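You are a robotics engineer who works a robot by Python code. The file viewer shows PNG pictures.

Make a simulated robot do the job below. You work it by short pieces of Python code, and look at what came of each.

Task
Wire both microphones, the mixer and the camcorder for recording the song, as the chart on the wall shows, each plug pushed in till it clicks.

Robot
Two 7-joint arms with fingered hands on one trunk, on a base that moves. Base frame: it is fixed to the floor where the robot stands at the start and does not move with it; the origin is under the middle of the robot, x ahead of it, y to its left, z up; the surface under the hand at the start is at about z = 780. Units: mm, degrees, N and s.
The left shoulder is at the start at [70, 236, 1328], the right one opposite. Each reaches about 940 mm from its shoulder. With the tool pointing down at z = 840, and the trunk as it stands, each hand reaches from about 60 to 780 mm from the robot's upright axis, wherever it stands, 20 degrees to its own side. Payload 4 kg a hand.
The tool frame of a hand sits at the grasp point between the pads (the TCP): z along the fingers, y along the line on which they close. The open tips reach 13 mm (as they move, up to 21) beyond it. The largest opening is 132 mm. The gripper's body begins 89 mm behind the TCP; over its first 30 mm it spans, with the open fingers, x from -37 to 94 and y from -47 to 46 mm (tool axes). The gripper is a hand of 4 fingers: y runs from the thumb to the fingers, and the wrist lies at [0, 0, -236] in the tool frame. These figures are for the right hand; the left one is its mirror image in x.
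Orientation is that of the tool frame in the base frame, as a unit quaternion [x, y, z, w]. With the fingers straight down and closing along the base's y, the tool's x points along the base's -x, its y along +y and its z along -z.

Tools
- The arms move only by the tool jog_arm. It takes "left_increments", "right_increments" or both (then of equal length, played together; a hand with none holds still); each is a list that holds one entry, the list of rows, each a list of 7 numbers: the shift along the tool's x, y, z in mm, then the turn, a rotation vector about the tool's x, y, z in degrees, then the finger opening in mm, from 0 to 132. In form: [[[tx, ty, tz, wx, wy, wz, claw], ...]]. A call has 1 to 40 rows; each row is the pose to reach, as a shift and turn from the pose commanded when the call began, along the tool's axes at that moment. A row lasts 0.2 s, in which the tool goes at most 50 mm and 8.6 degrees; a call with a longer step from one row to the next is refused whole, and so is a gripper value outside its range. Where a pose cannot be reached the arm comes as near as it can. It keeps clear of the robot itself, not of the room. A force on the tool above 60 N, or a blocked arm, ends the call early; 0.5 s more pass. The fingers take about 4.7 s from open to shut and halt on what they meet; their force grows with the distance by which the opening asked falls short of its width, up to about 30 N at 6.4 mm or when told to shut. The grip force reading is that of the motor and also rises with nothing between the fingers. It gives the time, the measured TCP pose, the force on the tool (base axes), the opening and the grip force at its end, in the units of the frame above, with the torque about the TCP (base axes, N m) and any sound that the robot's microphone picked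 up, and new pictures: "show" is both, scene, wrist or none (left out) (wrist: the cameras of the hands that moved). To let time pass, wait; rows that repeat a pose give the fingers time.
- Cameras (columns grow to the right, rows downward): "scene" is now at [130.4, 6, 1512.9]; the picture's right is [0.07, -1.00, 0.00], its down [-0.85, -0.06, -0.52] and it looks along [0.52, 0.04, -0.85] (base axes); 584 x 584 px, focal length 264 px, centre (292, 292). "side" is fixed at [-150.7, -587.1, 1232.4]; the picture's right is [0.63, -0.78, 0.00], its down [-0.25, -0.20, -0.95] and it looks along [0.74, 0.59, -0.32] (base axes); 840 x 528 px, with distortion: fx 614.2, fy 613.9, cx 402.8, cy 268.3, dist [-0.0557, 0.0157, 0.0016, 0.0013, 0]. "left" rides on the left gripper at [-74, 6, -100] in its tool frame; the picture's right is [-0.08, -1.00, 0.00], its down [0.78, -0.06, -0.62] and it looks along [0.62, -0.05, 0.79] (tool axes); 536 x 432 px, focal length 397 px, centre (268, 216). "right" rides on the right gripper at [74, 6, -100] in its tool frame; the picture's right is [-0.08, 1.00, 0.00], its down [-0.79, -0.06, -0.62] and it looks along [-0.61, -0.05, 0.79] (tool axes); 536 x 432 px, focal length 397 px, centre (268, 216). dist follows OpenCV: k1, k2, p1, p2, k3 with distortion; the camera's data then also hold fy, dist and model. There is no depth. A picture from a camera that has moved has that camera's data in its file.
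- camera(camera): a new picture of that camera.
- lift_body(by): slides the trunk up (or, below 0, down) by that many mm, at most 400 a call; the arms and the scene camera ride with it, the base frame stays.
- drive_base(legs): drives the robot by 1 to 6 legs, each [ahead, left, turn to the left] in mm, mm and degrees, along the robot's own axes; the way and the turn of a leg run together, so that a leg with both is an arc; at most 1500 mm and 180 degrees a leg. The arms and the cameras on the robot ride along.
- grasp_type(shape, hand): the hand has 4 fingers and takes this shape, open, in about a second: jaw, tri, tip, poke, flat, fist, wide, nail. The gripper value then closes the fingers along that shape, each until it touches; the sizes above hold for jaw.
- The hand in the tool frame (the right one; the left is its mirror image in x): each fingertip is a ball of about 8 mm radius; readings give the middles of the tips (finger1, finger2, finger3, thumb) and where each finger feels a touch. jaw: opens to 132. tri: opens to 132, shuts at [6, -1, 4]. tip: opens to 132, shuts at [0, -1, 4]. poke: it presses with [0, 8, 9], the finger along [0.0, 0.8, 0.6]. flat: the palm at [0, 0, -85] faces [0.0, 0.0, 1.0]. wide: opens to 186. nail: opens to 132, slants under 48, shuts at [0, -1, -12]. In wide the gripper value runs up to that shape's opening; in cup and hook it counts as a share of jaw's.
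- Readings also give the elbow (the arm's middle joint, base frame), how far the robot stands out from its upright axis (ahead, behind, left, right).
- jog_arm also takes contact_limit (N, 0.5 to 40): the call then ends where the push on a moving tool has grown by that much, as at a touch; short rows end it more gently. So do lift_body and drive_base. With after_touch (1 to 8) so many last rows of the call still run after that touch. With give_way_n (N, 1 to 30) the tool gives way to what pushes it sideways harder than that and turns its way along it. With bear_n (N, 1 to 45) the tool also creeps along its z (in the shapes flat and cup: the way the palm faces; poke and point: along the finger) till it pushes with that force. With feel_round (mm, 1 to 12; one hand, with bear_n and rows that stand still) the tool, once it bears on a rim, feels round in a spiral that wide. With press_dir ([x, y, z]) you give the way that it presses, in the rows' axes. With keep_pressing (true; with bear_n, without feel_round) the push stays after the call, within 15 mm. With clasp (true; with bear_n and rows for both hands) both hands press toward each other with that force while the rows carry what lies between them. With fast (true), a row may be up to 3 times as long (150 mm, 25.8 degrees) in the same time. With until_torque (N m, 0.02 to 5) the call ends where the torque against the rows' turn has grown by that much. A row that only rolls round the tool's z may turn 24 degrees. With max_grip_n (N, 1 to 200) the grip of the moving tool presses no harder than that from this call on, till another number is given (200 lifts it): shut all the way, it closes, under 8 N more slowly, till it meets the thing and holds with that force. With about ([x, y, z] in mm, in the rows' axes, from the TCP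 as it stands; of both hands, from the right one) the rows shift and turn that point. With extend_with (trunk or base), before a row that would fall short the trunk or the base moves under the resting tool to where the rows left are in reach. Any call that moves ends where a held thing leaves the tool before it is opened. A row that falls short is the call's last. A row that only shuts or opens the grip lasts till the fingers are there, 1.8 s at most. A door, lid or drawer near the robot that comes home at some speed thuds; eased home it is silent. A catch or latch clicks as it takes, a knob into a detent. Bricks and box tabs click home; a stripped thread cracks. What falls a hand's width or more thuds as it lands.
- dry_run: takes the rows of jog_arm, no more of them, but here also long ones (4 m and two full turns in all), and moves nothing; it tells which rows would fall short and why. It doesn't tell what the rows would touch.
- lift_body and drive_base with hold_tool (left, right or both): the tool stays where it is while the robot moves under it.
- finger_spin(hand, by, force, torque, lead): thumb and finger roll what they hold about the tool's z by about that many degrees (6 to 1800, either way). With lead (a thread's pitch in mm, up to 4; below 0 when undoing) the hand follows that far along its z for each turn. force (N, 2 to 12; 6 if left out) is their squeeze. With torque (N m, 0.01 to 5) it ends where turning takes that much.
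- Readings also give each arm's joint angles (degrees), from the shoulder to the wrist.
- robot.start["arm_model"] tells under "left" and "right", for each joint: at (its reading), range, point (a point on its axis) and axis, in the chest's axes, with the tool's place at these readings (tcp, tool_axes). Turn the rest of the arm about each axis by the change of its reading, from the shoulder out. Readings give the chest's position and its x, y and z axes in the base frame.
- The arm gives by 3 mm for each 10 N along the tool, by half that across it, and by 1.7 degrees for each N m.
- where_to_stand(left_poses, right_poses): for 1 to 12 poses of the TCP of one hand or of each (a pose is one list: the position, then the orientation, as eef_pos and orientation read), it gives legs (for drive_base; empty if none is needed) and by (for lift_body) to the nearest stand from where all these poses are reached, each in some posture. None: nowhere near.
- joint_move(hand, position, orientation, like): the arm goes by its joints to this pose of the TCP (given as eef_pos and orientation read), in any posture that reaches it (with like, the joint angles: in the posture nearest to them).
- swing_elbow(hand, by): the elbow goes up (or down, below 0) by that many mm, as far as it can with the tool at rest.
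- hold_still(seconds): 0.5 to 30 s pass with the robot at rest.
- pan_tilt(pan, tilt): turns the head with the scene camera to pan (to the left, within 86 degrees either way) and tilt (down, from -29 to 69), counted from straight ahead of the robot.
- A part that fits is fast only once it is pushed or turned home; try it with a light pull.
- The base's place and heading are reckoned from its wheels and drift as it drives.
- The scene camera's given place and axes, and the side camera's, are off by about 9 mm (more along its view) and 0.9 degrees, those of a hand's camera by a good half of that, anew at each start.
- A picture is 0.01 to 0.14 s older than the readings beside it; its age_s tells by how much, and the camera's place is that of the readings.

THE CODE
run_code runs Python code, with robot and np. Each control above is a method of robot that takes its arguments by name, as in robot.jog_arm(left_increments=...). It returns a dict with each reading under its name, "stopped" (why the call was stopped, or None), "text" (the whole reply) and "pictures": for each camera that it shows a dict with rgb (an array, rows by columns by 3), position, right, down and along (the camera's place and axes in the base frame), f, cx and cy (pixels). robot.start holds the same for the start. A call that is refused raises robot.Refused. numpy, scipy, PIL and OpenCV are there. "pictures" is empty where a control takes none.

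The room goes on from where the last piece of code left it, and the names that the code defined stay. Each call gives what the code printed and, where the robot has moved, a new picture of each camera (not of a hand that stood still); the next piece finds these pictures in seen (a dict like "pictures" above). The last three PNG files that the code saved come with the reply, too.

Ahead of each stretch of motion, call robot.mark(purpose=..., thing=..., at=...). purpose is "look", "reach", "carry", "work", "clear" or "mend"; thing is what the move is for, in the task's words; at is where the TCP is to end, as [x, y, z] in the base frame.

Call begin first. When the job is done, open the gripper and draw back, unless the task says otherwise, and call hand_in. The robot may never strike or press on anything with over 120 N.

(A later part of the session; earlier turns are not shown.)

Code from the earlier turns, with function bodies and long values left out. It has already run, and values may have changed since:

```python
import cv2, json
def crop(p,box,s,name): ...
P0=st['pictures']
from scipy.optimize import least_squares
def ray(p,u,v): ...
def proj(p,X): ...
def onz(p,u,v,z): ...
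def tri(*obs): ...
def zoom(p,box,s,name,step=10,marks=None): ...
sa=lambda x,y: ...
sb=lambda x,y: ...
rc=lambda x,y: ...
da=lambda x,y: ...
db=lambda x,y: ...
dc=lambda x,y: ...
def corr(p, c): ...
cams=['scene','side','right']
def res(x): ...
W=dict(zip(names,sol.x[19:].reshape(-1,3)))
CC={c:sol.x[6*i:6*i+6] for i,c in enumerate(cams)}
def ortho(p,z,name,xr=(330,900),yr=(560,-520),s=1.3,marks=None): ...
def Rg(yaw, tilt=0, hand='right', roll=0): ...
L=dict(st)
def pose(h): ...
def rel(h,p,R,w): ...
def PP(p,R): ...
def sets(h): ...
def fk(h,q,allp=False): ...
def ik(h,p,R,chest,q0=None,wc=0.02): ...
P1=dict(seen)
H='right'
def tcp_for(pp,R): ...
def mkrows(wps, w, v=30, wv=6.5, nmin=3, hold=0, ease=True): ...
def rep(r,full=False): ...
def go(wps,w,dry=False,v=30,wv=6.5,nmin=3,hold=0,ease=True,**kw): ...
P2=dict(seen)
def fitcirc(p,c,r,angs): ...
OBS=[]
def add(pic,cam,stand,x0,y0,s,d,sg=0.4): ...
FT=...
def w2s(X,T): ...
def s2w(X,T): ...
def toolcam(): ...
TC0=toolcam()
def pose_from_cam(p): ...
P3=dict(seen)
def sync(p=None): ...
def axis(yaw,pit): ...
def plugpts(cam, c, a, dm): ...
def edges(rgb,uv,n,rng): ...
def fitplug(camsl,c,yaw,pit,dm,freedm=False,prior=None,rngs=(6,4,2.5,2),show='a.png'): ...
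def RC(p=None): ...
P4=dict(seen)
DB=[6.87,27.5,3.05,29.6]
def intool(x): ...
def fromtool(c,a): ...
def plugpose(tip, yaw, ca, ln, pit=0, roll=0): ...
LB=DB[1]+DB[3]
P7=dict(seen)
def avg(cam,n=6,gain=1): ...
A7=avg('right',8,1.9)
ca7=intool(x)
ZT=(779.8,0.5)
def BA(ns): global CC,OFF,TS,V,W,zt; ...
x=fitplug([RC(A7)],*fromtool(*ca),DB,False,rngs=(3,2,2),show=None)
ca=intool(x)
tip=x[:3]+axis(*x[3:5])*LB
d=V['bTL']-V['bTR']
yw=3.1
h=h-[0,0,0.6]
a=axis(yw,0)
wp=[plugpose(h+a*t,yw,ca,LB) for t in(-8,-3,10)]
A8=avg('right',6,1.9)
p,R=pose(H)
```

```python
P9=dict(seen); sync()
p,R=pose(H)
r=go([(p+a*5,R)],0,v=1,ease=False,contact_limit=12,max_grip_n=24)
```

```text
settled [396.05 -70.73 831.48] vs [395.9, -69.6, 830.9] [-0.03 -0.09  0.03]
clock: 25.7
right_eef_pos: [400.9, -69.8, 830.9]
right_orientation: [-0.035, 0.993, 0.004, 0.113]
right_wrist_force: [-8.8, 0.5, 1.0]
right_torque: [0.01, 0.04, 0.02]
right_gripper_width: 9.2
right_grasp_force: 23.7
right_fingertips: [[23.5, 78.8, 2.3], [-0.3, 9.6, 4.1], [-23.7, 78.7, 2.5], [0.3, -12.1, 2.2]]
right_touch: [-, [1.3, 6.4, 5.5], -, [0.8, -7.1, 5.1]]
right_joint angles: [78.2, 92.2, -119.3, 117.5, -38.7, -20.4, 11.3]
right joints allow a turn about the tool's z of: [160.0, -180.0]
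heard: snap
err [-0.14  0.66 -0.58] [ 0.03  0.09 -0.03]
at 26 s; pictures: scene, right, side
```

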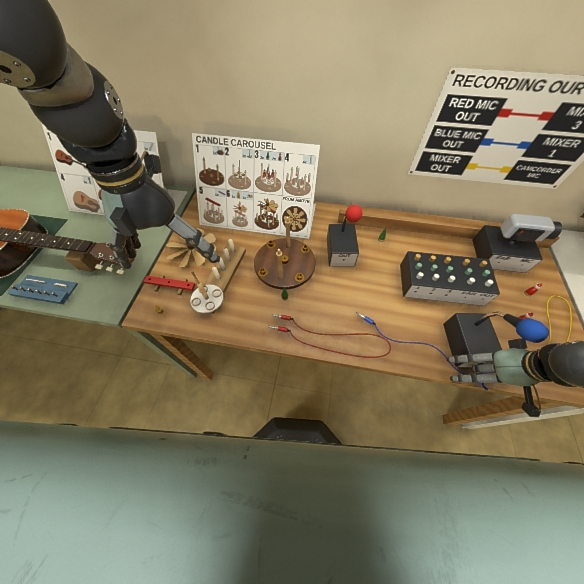

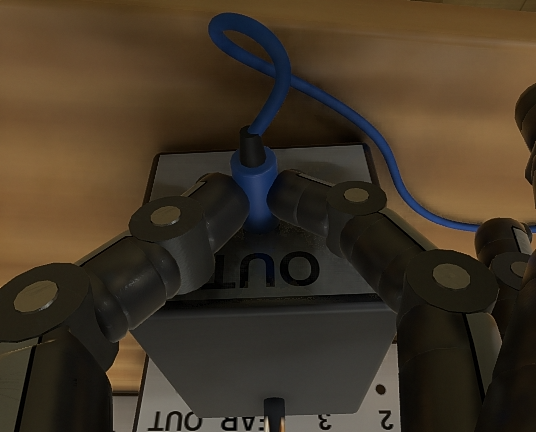

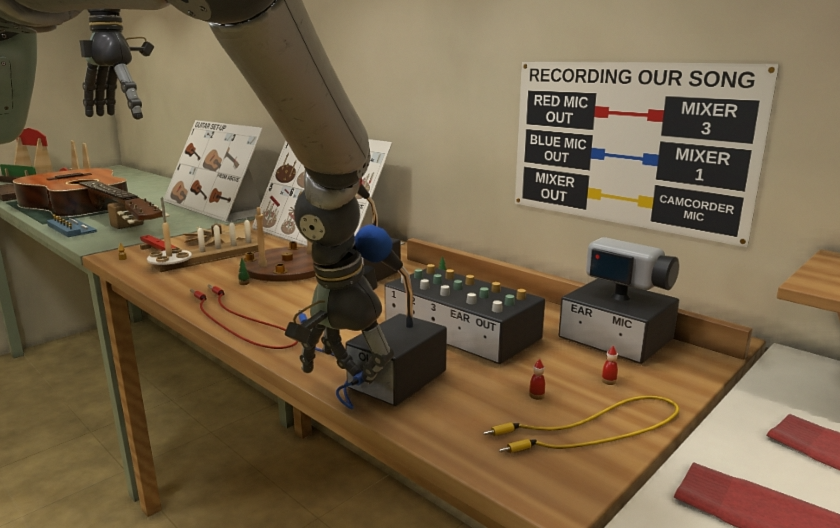

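```python
P10=dict(seen); sync()
def shift(pa,pb,box):
    A=cv2.cvtColor(pa['rgb'],cv2.COLOR_RGB2GRAY).astype(np.float32)[box[1]:box[3],box[0]:box[2]];B=cv2.cvtColor(pb['rgb'],cv2.COLOR_RGB2GRAY).astype(np.float32)[box[1]:box[3],box[0]:box[2]]
    return cv2.findTransformECC(A,B,np.eye(2,3,dtype=np.float32),cv2.MOTION_TRANSLATION)[1][:,2]
print('box shift px',shift(P0['side'],seen['side'],(400,365,452,410)))
x=fitplug([RC(avg('right',6,2.2))],*fromtool(*ca),DB,False,rngs=(5,3,2,2),show='a.png'); intool(x)
p,R=pose(H)
r=go([(p-a*3.8,R)],0,v=1.3,ease=False,hold=2)
```

```text
settled [400.43 -69.43 831.14] vs [400.9, -69.8, 830.9] [-0.09 -0.    0.02]
box shift px [ 0.13 -0.89]
fit [390.5  -70.22 821.15   2.74  -0.14   6.87  27.5    3.05  29.6 ] median res px 0.1376241601125849
tool: rear [11.95 -0.07  7.5 ] at x=0 [ 0.   -0.35 10.28] t 12.28 yaw -1.36 pitch 13.12 tip [-43.64  -1.38  20.45]
clock: 26.7
right_eef_pos: [400.6, -69.7, 830.7]
right_orientation: [-0.035, 0.993, 0.003, 0.115]
right_wrist_force: [-4.9, 0.6, 0.8]
right_mean force: [-5.19, 0.79, 0.99]
right_torque: [0.02, 0.0, -0.02]
right_gripper_width: 9.2
right_grasp_force: 23.4
right_fingertips: [[23.5, 78.8, 2.3], [-0.3, 9.6, 4.1], [-23.7, 78.7, 2.5], [0.3, -12.1, 2.2]]
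right_touch: [-, [1.7, 5.7, 5.8], -, [1.0, -6.5, 5.3]]
right_joint angles: [78.0, 92.5, -119.4, 117.7, -38.1, -20.6, 11.0]
right joints allow a turn about the tool's z of: [160.0, -180.0]
err [ 3.97 -0.06 -0.44] [-0.01 -0.23 -0.04]
at 27 s; pictures: scene, side, a.png
```

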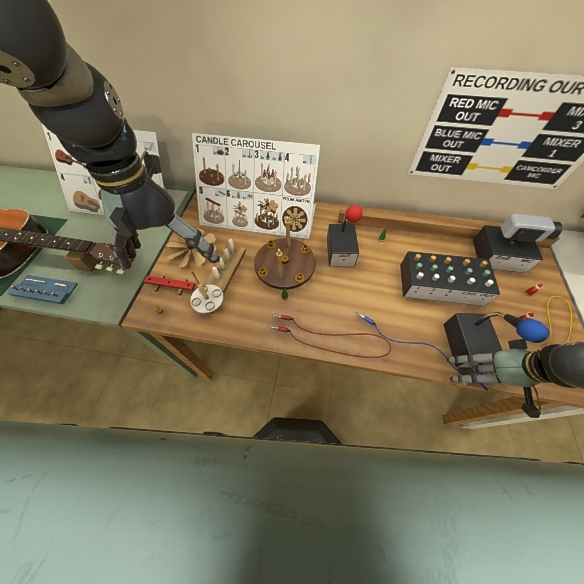

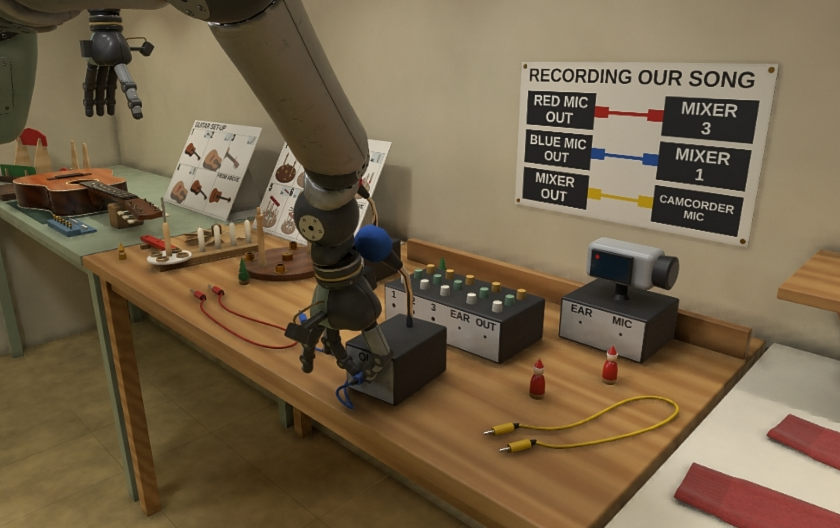

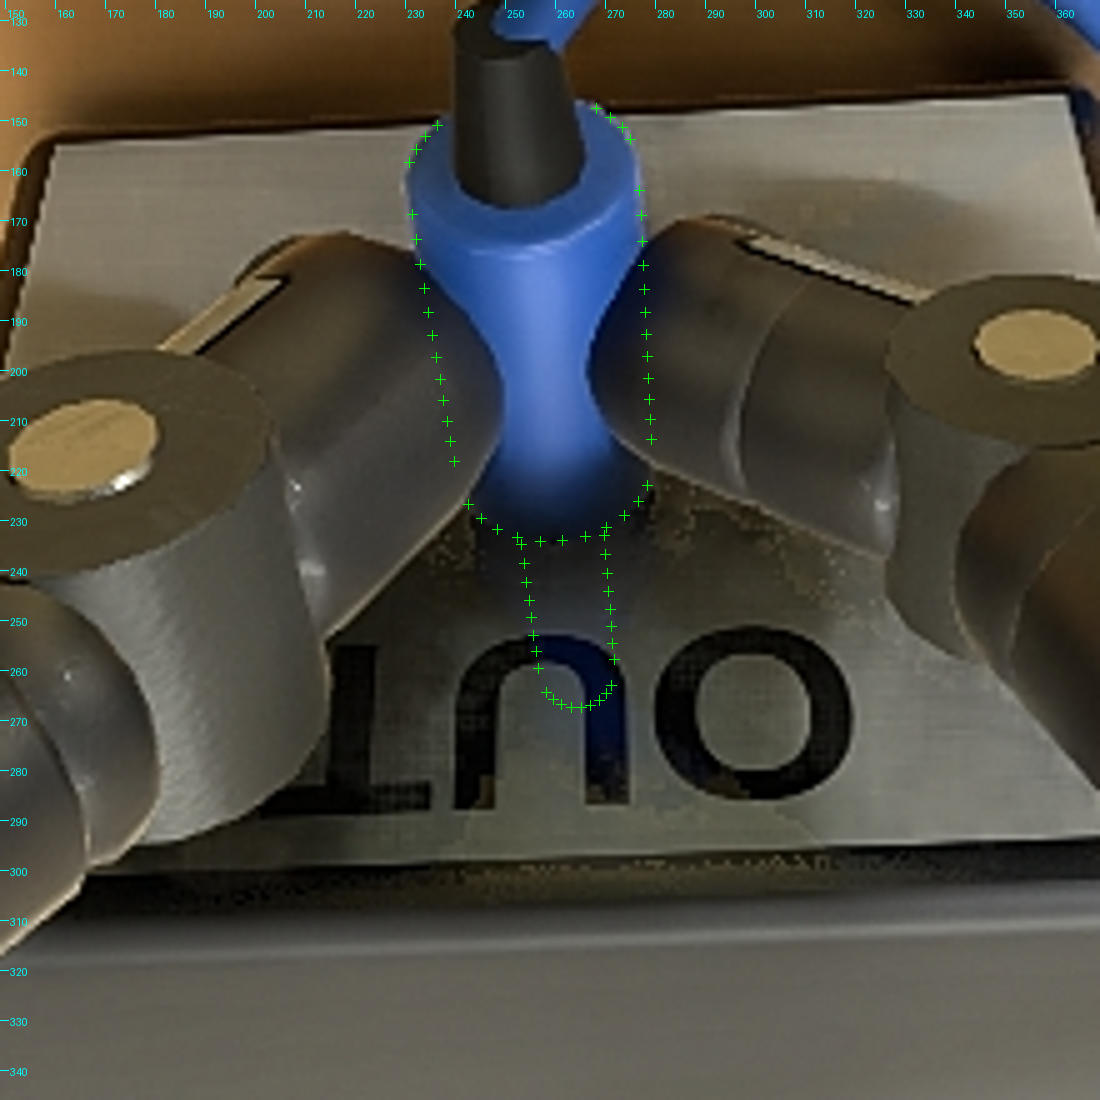

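```python
p,R=pose(H)
r=go([(p-a*4,R)],0,v=1.4,ease=False,hold=2)
q=robot.camera(camera='side')['pictures']['side']
for b in((400,365,452,410),(400,305,452,345),(556,290,690,370),(520,60,770,240)): print(shift(P0['side'],q,b))
```

```text
clock: 28.2
right_eef_pos: [398.6, -68.6, 831.0]
right_orientation: [-0.035, 0.992, 0.003, 0.118]
right_wrist_force: [1.6, 1.0, -0.4]
right_mean force: [1.56, 0.88, 0.15]
right_torque: [-0.01, 0.01, 0.04]
right_gripper_width: 8.3
right_grasp_force: 17.9
right_fingertips: [[22.4, 77.0, 4.5], [0.4, 9.1, 5.4], [-22.9, 77.0, 3.7], [0.1, -12.5, 2.5]]
right_touch: [-, [1.4, 5.1, 7.4], -, [0.3, -6.9, 6.0]]
right_joint angles: [77.8, 93.1, -119.3, 118.2, -37.6, -20.9, 10.5]
right joints allow a turn about the tool's z of: [160.0, -180.0]
err [1.99 1.32 0.3 ] [ 0.01 -0.35  0.  ]
[ 0.13 -0.93]
[0.06 0.01]
[-0.04  0.09]
[-0.02 -0.  ]
at 28 s; pictures: scene, side
```

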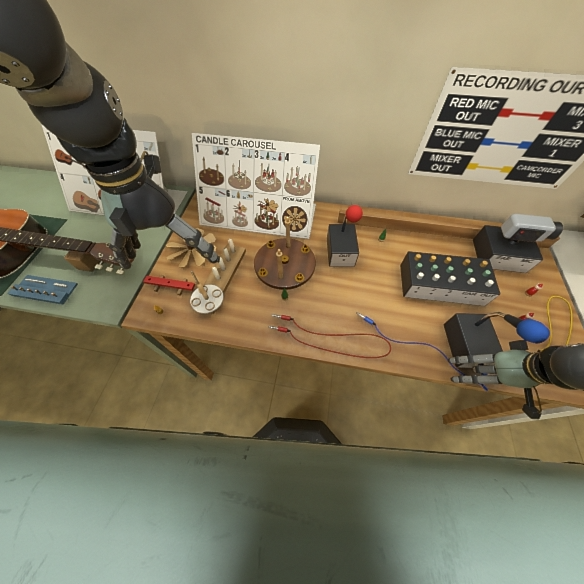

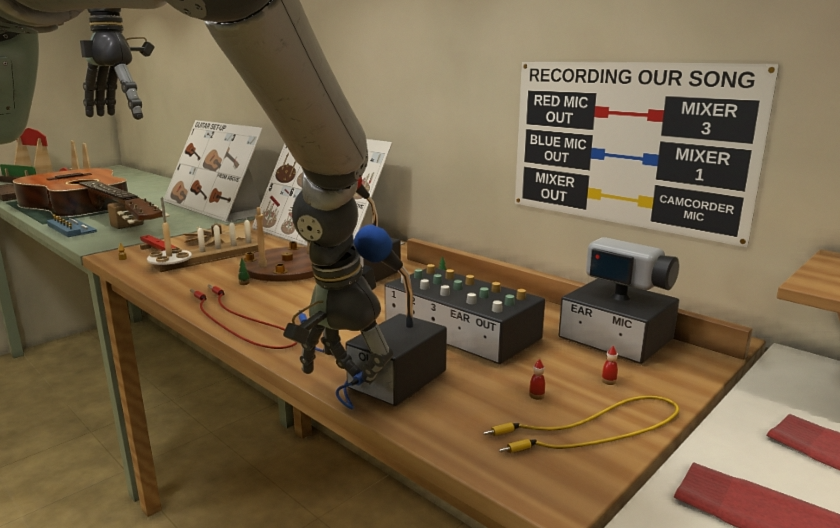

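```python
p,R=pose(H)
robot.mark(purpose='clear',thing='blue plug in the blue mic OUT',at=list(map(float,p+R.apply([0,0,-40]))))
r=robot.jog_arm(right_increments=[[[-0.5,0,0,0,0,0,22]]]); L.update(r); print(r['right_gripper_width'],r['stopped'])
d=V['rBt']-V['rBb']; yr=np.degrees(np.arctan2(d[1],d[0])); print(yr)
pg=V['rBb']+axis(yr,0)*16.5; pg[2]=zt+10
Rr=Rg(yr+9,4)
robot.mark(purpose='reach',thing='red cable, first plug',at=list(map(float,tcp_for(pg,Rr))))
wp=[(p+R.apply([0,0,-22]),R),([378,-50,885],Rg(8,13)),([400,150,895],Rg(45,9)),(tcp_for(pg+[-5,-20,50],Rr),Rr),(tcp_for(pg+[0,0,18],Rr),Rr)]
go(wp,22,dry=True)
if r['right_gripper_width']>18: r=go(wp,22)
```

```text
22.2 None
82.35813466560822
25 every row is in reach
right fingertips at the last pose, as now bent (base frame): [[390.0, 422.0, 823.0], [471.0, 448.0, 808.0], [388.0, 468.0, 825.0], [510.0, 449.0, 809.0]]
clock: 35.6
right_eef_pos: [489.8, 448.1, 812.1]
right_orientation: [0.714, -0.7, -0.025, -0.021]
right_wrist_force: [-0.6, 0.8, -0.2]
right_torque: [0.0, 0.02, -0.01]
right_gripper_width: 22.0
right_grasp_force: 0.1
right_fingertips: [[23.0, 101.4, -9.7], [0.2, 18.9, 5.1], [-22.3, 103.6, -12.5], [-0.6, -20.3, 3.9]]
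right_joint angles: [77.6, 2.9, -111.4, 85.0, -63.1, -9.8, -8.9]
right joints allow a turn about the tool's z of: [190.0, -180.0]
err [ 0.42  0.91 -1.17] [-0.28  0.28 -0.21]
at 36 s; pictures: scene, right, side
```

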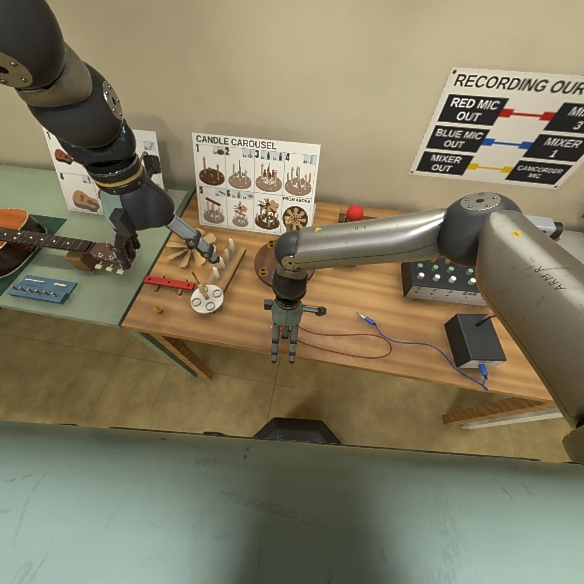

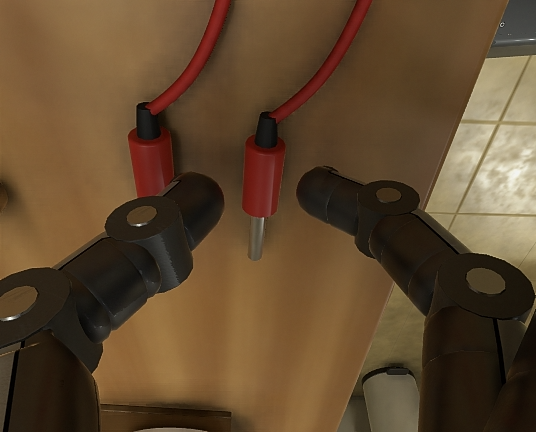

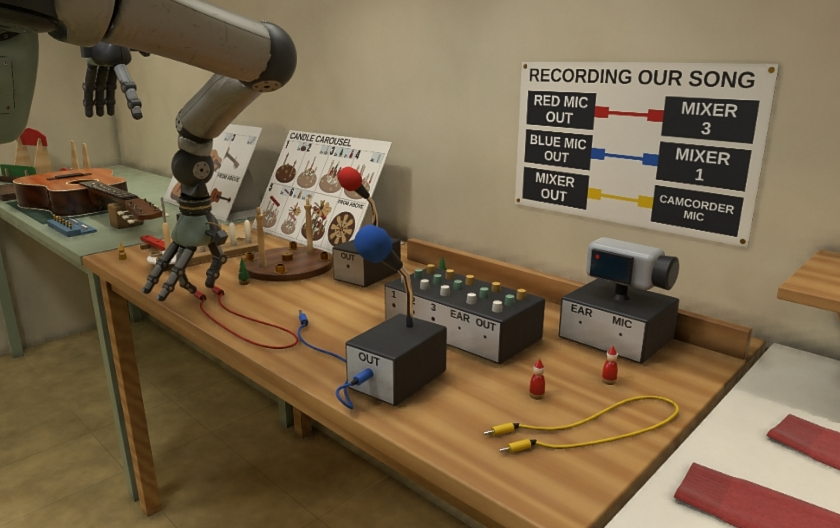

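```python
P11=dict(seen); sync()
ontab=lambda x:[(x[2]-zt-x[5])/0.8,x[4]/0.1]
x=fitplug([RC()],V['rBb']+axis(yr,0)*10,yr,0,DB,False,prior=ontab,rngs=(8,5,3,2,2)); intool(x)
SC=lambda p=None:corr(p or seen['scene'],CC['scene'])
def DC(p=None):
    q=corr(p or seen['side'],CC['side']); o=np.array(q['position']); q['position']=w2s(o,TS[-1])
    for k in('right','down','along'): q[k]=w2s(o+q[k],TS[-1])-q['position']
    return q
ortho(SC(),784,'b.png',xr=(320,800),yr=(540,-200),s=1.8)
def onplane(p,u,v,P,n):
    o,d=ray(p,u,v); return o+d*((np.asarray(P)-o)@n)/(d@n)
nb=axis(93.1,0)
for uv in[(572,738),(660,683),(725,660),(775,682),(860,740),(968,780)]: print(onplane(SC(P1['scene']),395+uv[0]/7,220+uv[1]/7,V['blueOUT'],nb))
print('box corners',onz(SC(P1['scene']),395+433/7,220+660/7,854),onz(SC(P1['scene']),395+343/7,220+738/7,780.5),onz(DC(P0['side']),*db(420,322)[1:],854))
zoom(seen['side'],(300,320,420,420),9,'c.png')
```

```text
settled [490.43 446.44 813.29] vs [489.8, 448.1, 812.1] [ 0.07 -0.05 -0.09]
fit [487.33 440.57 786.99  81.48   0.09   6.87  27.5    3.05  29.6 ] median res px 0.13446601679879278
tool: rear [ 7.55  3.1  25.87] at x=0 [ 0.    1.82 26.36] t 7.67 yaw -9.59 pitch 3.62 tip [-48.64  -6.4   29.47]
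[511.22 -64.63 857.53]
[509.34 -64.74 909.46]
[502.92 -65.08 940.74]
[487.09 -65.94 956.43]
[457.03 -67.57 977.57]
[ 431.75  -68.94 1006.15]
box corners [542.93 -22.34 854.  ] [542.49 -22.63 780.5 ] [545.97 -19.77 854.  ]
at 36 s; pictures: a.png, b.png, c.png
```

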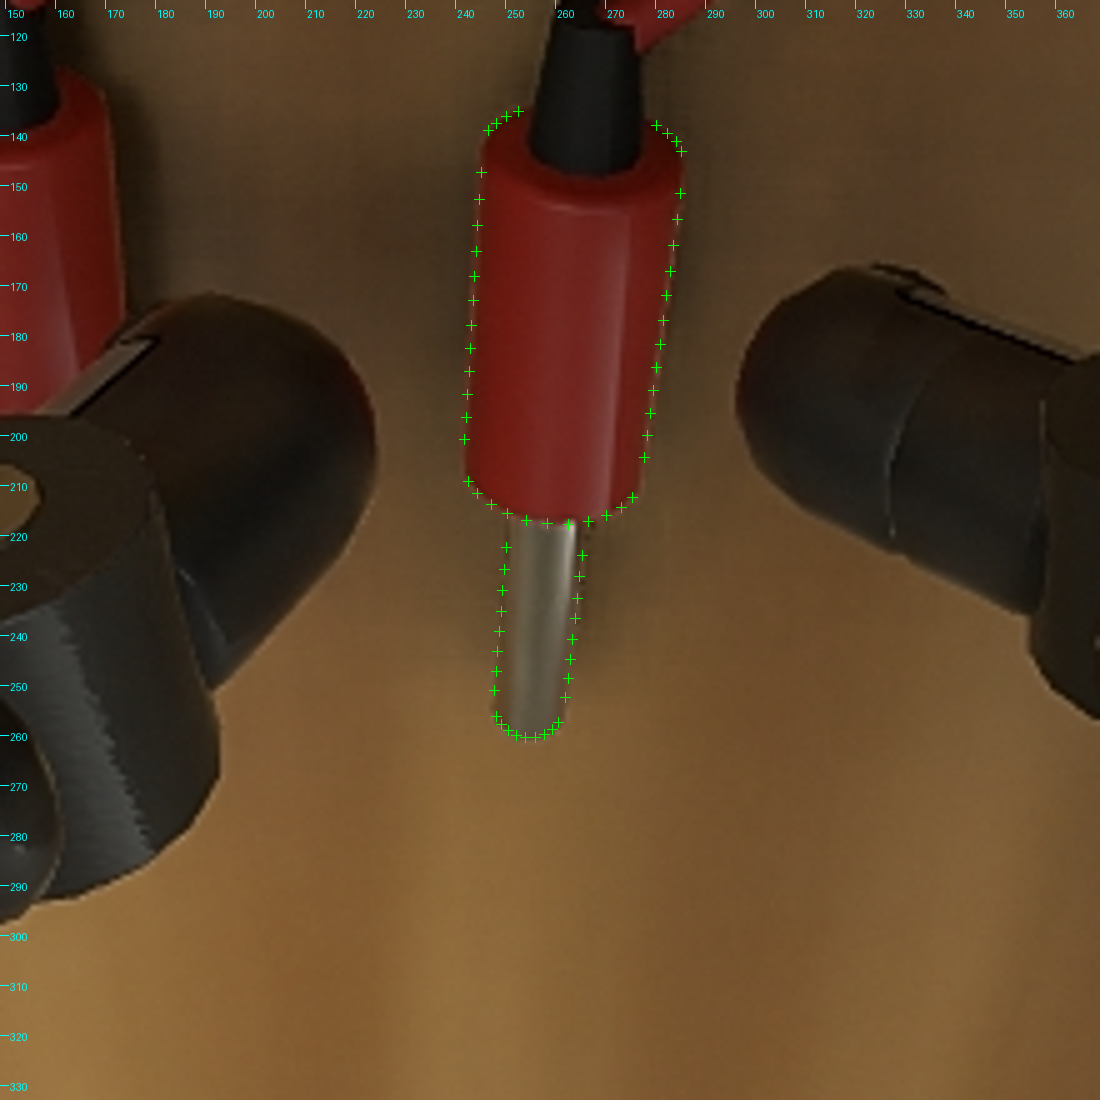

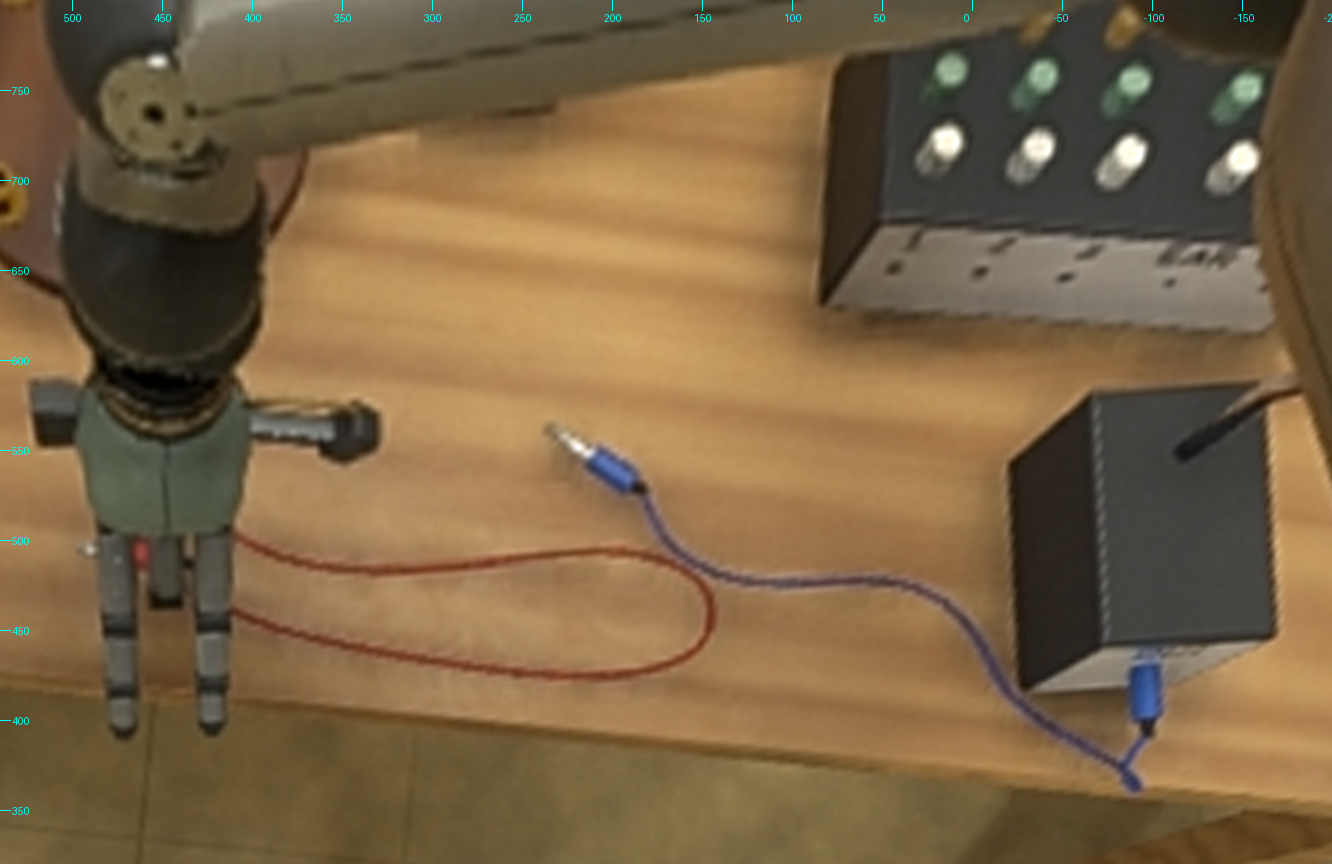

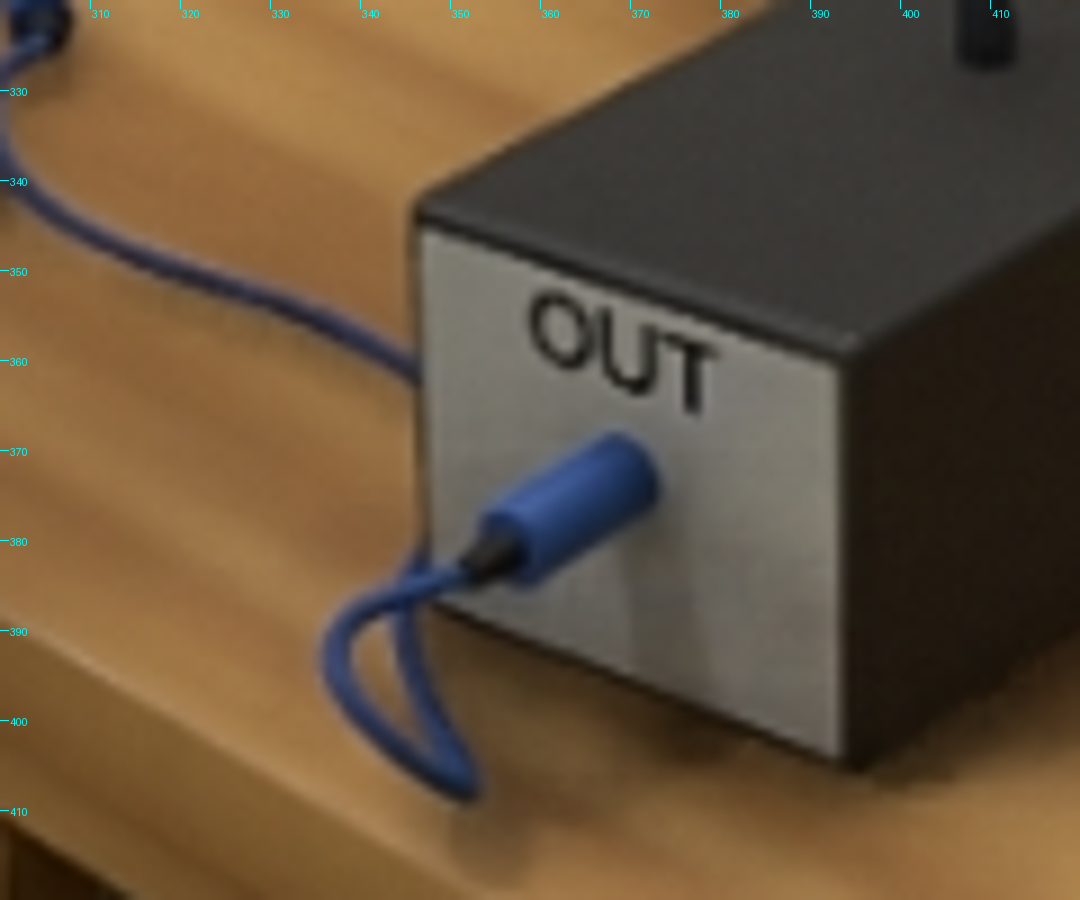

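```python
PIN=np.array([0,-0.5,9.])
def descend(x,t,Rt,w):
    pg=x[:3]+axis(x[3],0)*t
    return go([(tcp_for(pg+[0,0,9],Rt),Rt),(tcp_for(pg+[0,0,-5],Rt),Rt)],w,v=3,ease=False,contact_limit=2.5)
def shut(w,g=14,b=5):
    r=robot.jog_arm(right_increments=[[[0,0,0,0,0,0,w]]+[[0,0,0,0,0,0,0]]*2],bear_n=b,max_grip_n=g); rep(r); return r
Rr=Rg(x[3]+9,4,roll=2)
r=descend(x,7,Rr,22)
if r['stopped'] and r['right_eef_pos'][2]<798: r=shut(22)
```

```text
clock: 37.8
right_eef_pos: [486.8, 449.0, 794.9]
right_orientation: [0.711, -0.702, -0.012, -0.035]
right_wrist_force: [-1.3, -0.2, 1.0]
right_torque: [0.03, 0.03, -0.04]
right_gripper_width: 22.2
right_grasp_force: 0.0
right_fingertips: [[23.0, 101.4, -9.7], [0.2, 18.9, 5.1], [-22.3, 103.6, -12.5], [-0.6, -20.3, 3.9]]
right_touch: [-, [4.3, 17.8, 13.5], -, -]
right_joint angles: [75.8, 2.5, -112.8, 84.9, -61.2, -13.5, -8.5]
right joints allow a turn about the tool's z of: [190.0, -180.0]
stopped in row 8 (right hand): the force on the tool changed by as much as was asked; the commanded pose now lies on the row's line, as far along as the tool got
err [-0.76  2.15  3.96] [-0.2   0.11  0.18]
clock: 39.7
right_eef_pos: [487.7, 447.7, 794.1]
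right_orientation: [0.711, -0.702, -0.011, -0.035]
right_wrist_force: [0.7, 0.4, 2.2]
right_mean force: [-0.39, 0.01, 3.4]
right_torque: [-0.02, -0.05, -0.02]
right_gripper_width: 10.9
right_grasp_force: 14.3
right_fingertips: [[23.4, 89.1, -0.5], [0.1, 13.5, 3.8], [-23.0, 89.0, -2.0], [0.4, -11.2, 3.0]]
right_touch: [-, [0.9, 7.8, 4.8], -, [0.2, -6.8, 6.3]]
right_joint angles: [75.7, 2.4, -112.9, 84.7, -61.1, -13.7, -8.6]
right joints allow a turn about the tool's z of: [200.0, -180.0]
at 40 s; pictures: scene, right, side
```

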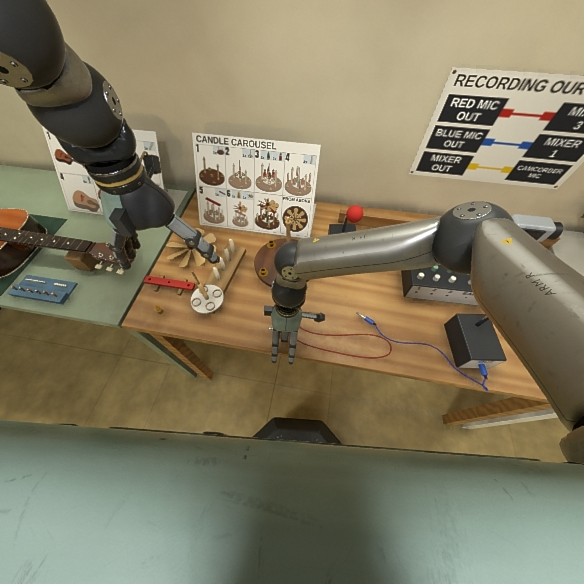

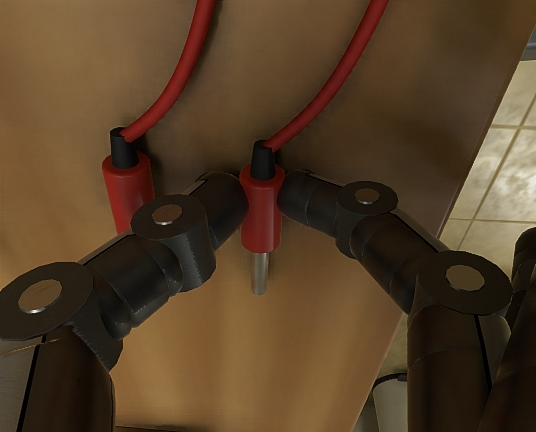

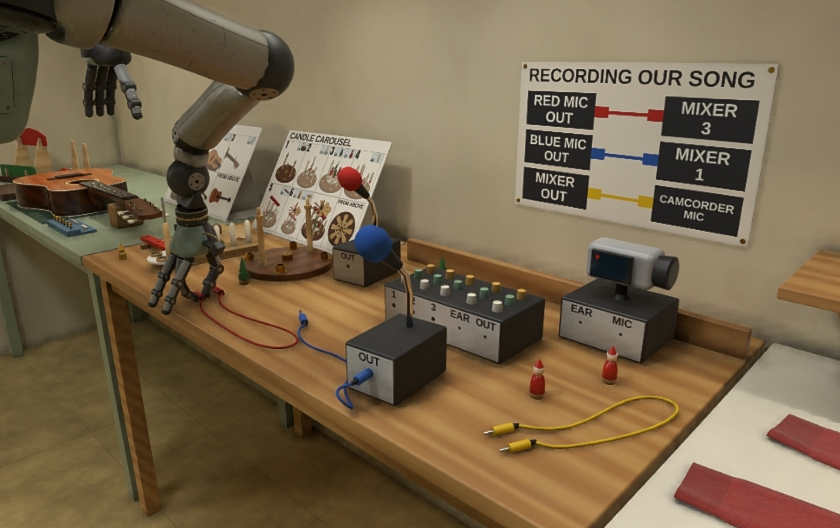

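```python
P12=dict(seen); sync()
x=fitplug([RC()],x[:3],x[3],0,DB,False,prior=lambda x:[x[4]/1],rngs=(7,4,2,2),show=None); ca=intool(x)
ym=-3.3; hole=V['M3']; am=axis(ym,0); lm=axis(ym+90,0)
pe,Re=plugpose(hole-am*10+lm*24,ym,ca,LB,roll=3); print(pe)
p,R=pose(H)
robot.mark(purpose='carry',thing='red plug to mixer 3',at=list(map(float,plugpose(hole-am*3,ym,ca,LB,roll=3)[0])))
wp=[(p+[0,-3,30],R),([490,370,900],Rg(75,4)),([510,150,915],Rg(28,4)),(pe+[-12,35,35],Re),(pe,Re)]
go(wp,0,dry=True,v=25)
r=go(wp,0,v=25)
```

```text
settled [487.86 446.28 794.55] vs [487.7, 447.7, 794.1] [0.22 0.04 0.  ]
fit [487.86 447.64 778.3   85.39   3.2    6.87  27.5    3.05  29.6 ] median res px 0.42605717027552903
tool: rear [-0.24  0.53 16.3 ] at x=0 [ 0.    0.55 16.29] t -0.24 yaw -5.37 pitch 0.9 tip [-57.08  -4.82  17.2 ]
[556.82  -0.03 837.5 ]
27 every row is in reach
right fingertips at the last pose, as now bent (base frame): [[531.0, 90.0, 831.0], [557.0, 15.0, 830.0], [577.0, 92.0, 832.0], [558.0, -10.0, 832.0]]
clock: 46.2
right_eef_pos: [557.8, 3.5, 833.7]
right_orientation: [-0.019, 0.999, -0.024, 0.009]
right_wrist_force: [0.3, -1.2, 0.2]
right_torque: [-0.02, 0.0, 0.02]
right_gripper_width: 10.9
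right_grasp_force: 14.5
right_fingertips: [[22.9, 87.1, 0.5], [0.1, 13.5, 3.8], [-23.6, 83.7, 2.1], [0.4, -11.2, 3.0]]
right_touch: [-, [0.9, 8.0, 5.2], -, [-0.8, -5.8, 4.7]]
right_joint angles: [81.2, 55.8, -110.3, 90.1, -63.0, -8.0, 32.4]
right joints allow a turn about the tool's z of: [140.0, -210.0]
err [ 0.98  3.53 -3.8 ] [ 0.23 -0.34  0.09]
at 46 s; pictures: scene, right, side
```

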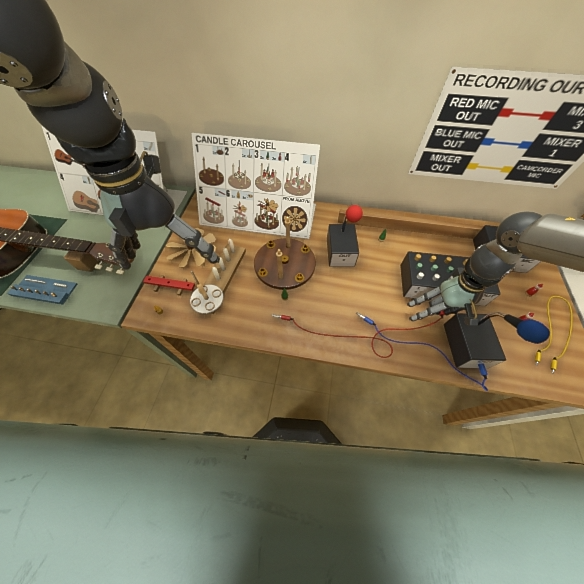

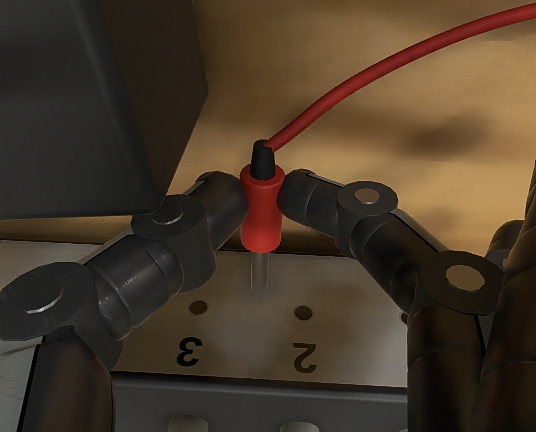

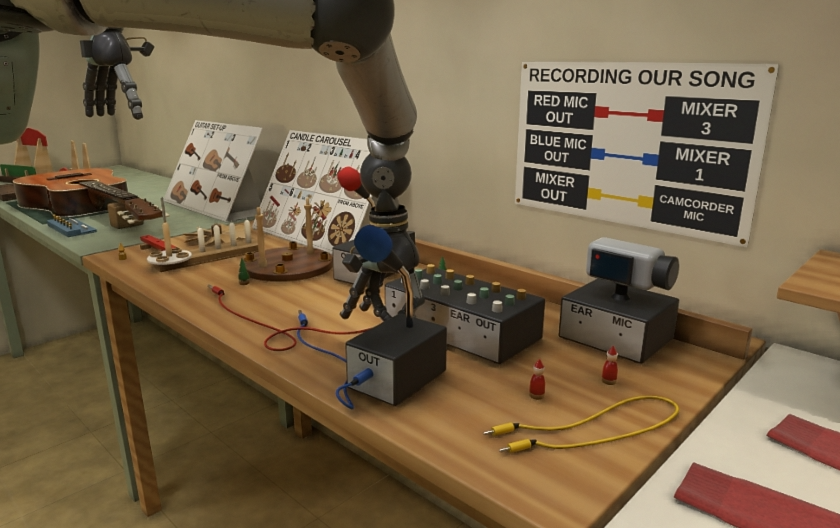

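```python
P13=dict(seen); sync()
A=avg('right',8,1.8); A13=A
def toolaxis(yaw,pit): 
    y,p=np.radians([yaw,pit]); return np.array([-np.cos(y)*np.cos(p),np.sin(y)*np.cos(p),np.sin(p)])
def heldprior(z0,sz,pit0,sp):
    p,R=pose(H); Ri=R.inv().as_matrix()
    def f(x):
        c=Ri@(x[:3]-p); a=Ri@axis(*x[3:5]); return [((c-a*c[0]/a[0])[2]-z0)/sz,(np.degrees(np.arcsin(a[2]))-pit0)/sp]
    return f
c0=onz(corr(TC0,CC['right']),263,176,8.5); print(c0)
x=fitplug([RC(A)],*fromtool(c0,toolaxis(-6.5,4)),DB,False,prior=heldprior(9,1.5,4,2),rngs=(3,2,2,1.5),show='a.png'); ca=intool(x)
def blob(p,u,v,r=13):
    for it in range(2):
        u0,v0=int(u-r),int(v-r); g=p['rgb'][v0:v0+2*r+1,u0:u0+2*r+1].astype(float).mean(2)
        yy,xx=np.mgrid[0:2*r+1,0:2*r+1]; rr=np.hypot(xx+u0+.5-u,yy+v0+.5-v)
        ring=(rr>r-2)&(rr<r+.5); co=np.linalg.lstsq(np.c_[xx[ring],yy[ring],np.ones(ring.sum())],g[ring],rcond=None)[0]; bg=co[0]*xx+co[1]*yy+co[2]
        lo=np.median(g[rr<r*0.3]); w=np.clip(((bg-g)/(bg-lo)-0.25)*2,0,1)*(rr<r-1)
        u=(w*(xx+u0+.5)).sum()/w.sum(); v=(w*(yy+v0+.5)).sum()/w.sum()
    return u,v,4*np.sqrt((w*(xx+u0+.5-u)**2).sum()/w.sum())
b3=blob(A,198,308); b2=blob(A,303,313); print(b3,b2)
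h3=onz(RC(A),*b3[:2],821.2); h2=onz(RC(A),*b2[:2],821.2); tip=x[:3]+axis(*x[3:5])*LB
print(h3,h2,np.linalg.norm(h2-h3),np.degrees(np.arctan2(-(h2-h3)[0],(h2-h3)[1])),'tip',tip,V['M3'],V['M2'])
zoom(A,(150,220,420,432),5,'b.png')
print('box corner',onz(RC(A),160,212,854))
```

```text
settled [558.6    2.04 833.38] vs [557.8, 3.5, 833.7] [-0.23  0.02 -0.03]
[5.69 2.19 8.5 ]
fit [552.68   3.4  824.4   -3.84  -1.79   6.87  27.5    3.05  29.6 ] median res px 0.10588411045917012
tool: rear [6.01 2.05 8.79] at x=0 [0.   1.43 9.11] t 6.05 yaw -5.87 pitch 3.05 tip [-50.71  -3.78  11.83]
(np.float64(198.38033429456556), np.float64(307.61976473668653), np.float64(17.899350343727793)) (np.float64(303.49721763277677), np.float64(313.1370197380764), np.float64(18.039409686816036))
[621.92 -27.68 821.2 ] [624.38  17.15 821.2 ] 44.904625009516174 -3.137099849255537 tip [609.63  -0.42 822.61] [622.86 -28.15 821.2 ] [625.61  16.83 821.16]
box corner [544.03 -18.88 854.  ]
at 46 s; pictures: a.png, b.png
```

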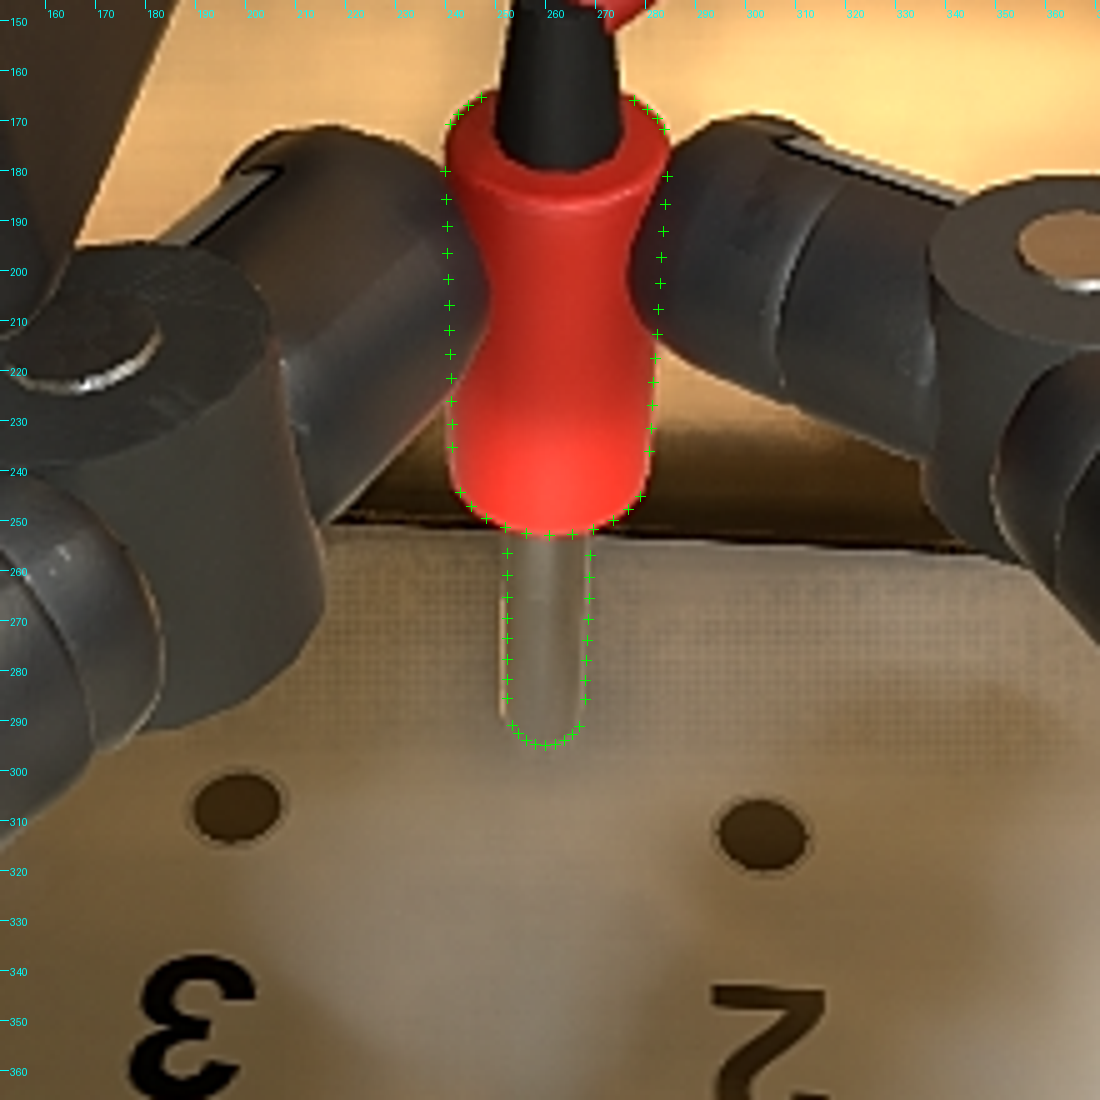

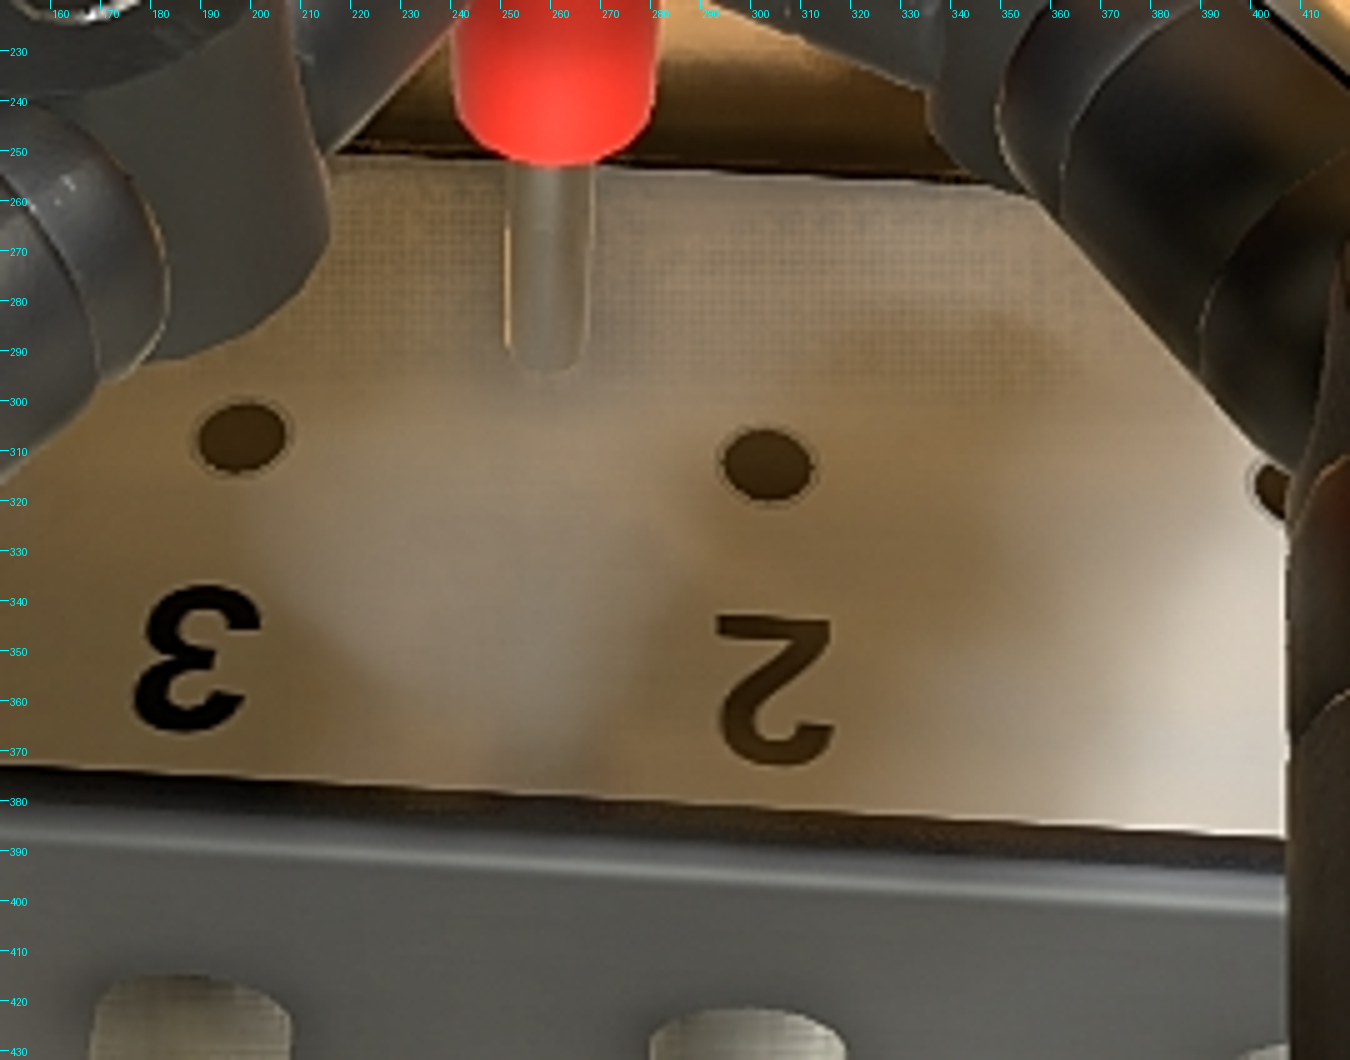

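```python
ym=-3.2; am=axis(ym,0); lm=axis(ym+90,0); h=h3-[0,0,0.5]
wp=[plugpose(h-am*7+lm*20,ym+0.5,ca,LB,roll=3),plugpose(h-am*3,ym+1,ca,LB,roll=3)]
r=go(wp,0,v=8,contact_limit=3)
```

```text
clock: 47.9
right_eef_pos: [566.0, -25.7, 830.7]
right_orientation: [-0.034, 0.999, -0.023, 0.022]
right_wrist_force: [-0.4, 0.4, -0.2]
right_torque: [0.03, 0.02, -0.03]
right_gripper_width: 10.9
right_grasp_force: 13.6
right_fingertips: [[22.9, 87.1, 0.5], [0.1, 13.5, 3.8], [-23.6, 83.7, 2.1], [0.4, -11.2, 3.0]]
right_touch: [-, [0.3, 8.2, 4.5], -, [-0.3, -6.3, 4.9]]
right_joint angles: [80.8, 58.0, -110.5, 87.4, -60.3, -7.2, 25.9]
right joints allow a turn about the tool's z of: [150.0, -210.0]
err [-1.54  0.84  0.84] [0.24 0.35 0.16]
at 48 s; pictures: scene, right, side
```

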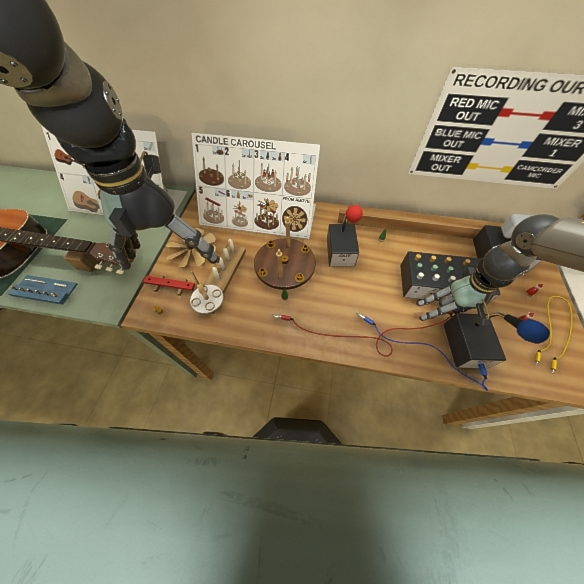

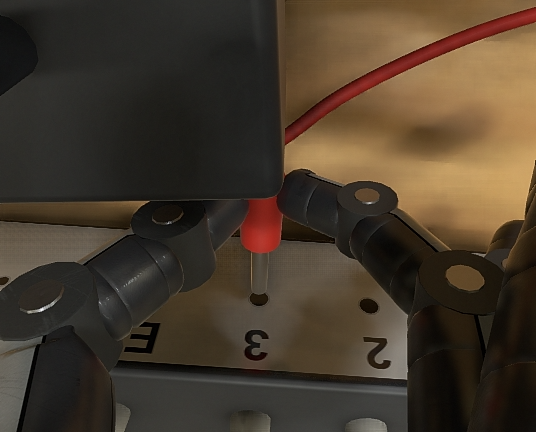

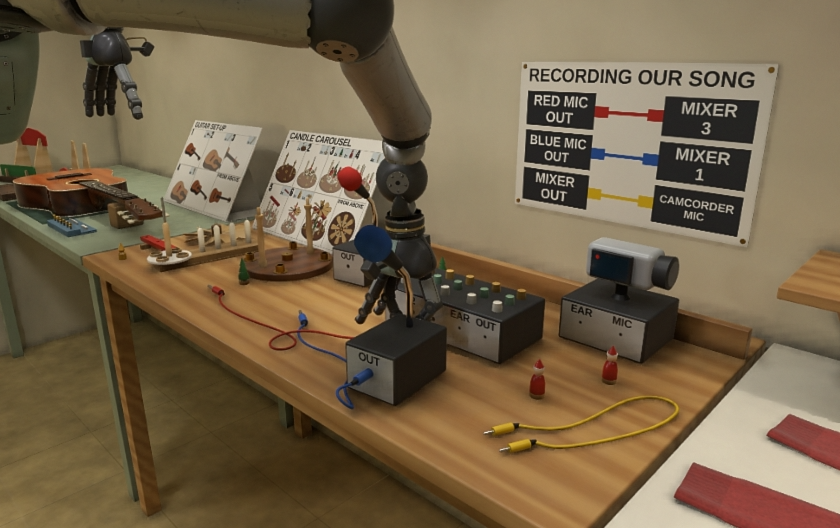

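```python
P14=dict(seen); sync()
A=avg('right',8,1.8)
x=fitplug([RC(A)],*fromtool(*ca),DB,False,prior=heldprior(9.1,.5,3,.5),rngs=(2,1.5),show=None); intool(x)
uv=proj(RC(A),h3); print(uv, proj(RC(A),x[:3]+axis(*x[3:5])*(LB+3)))
zoom(A,(205,240,315,340),10,'a.png')
```

```text
settled [566.77 -26.42 831.51] vs [566.0, -25.7, 830.7] [-0.02  0.07  0.04]
fit [561.1  -25.1  822.41  -2.23  -0.57   6.87  27.5    3.05  29.6 ] median res px 0.10602596436996213
tool: rear [5.94 2.14 8.77] at x=0 [0.   1.5  9.11] t 5.98 yaw -6.08 pitch 3.21 tip [-50.75  -3.9   11.97]
[259.26 296.61] [259.74 296.63]
at 48 s; pictures: a.png
```

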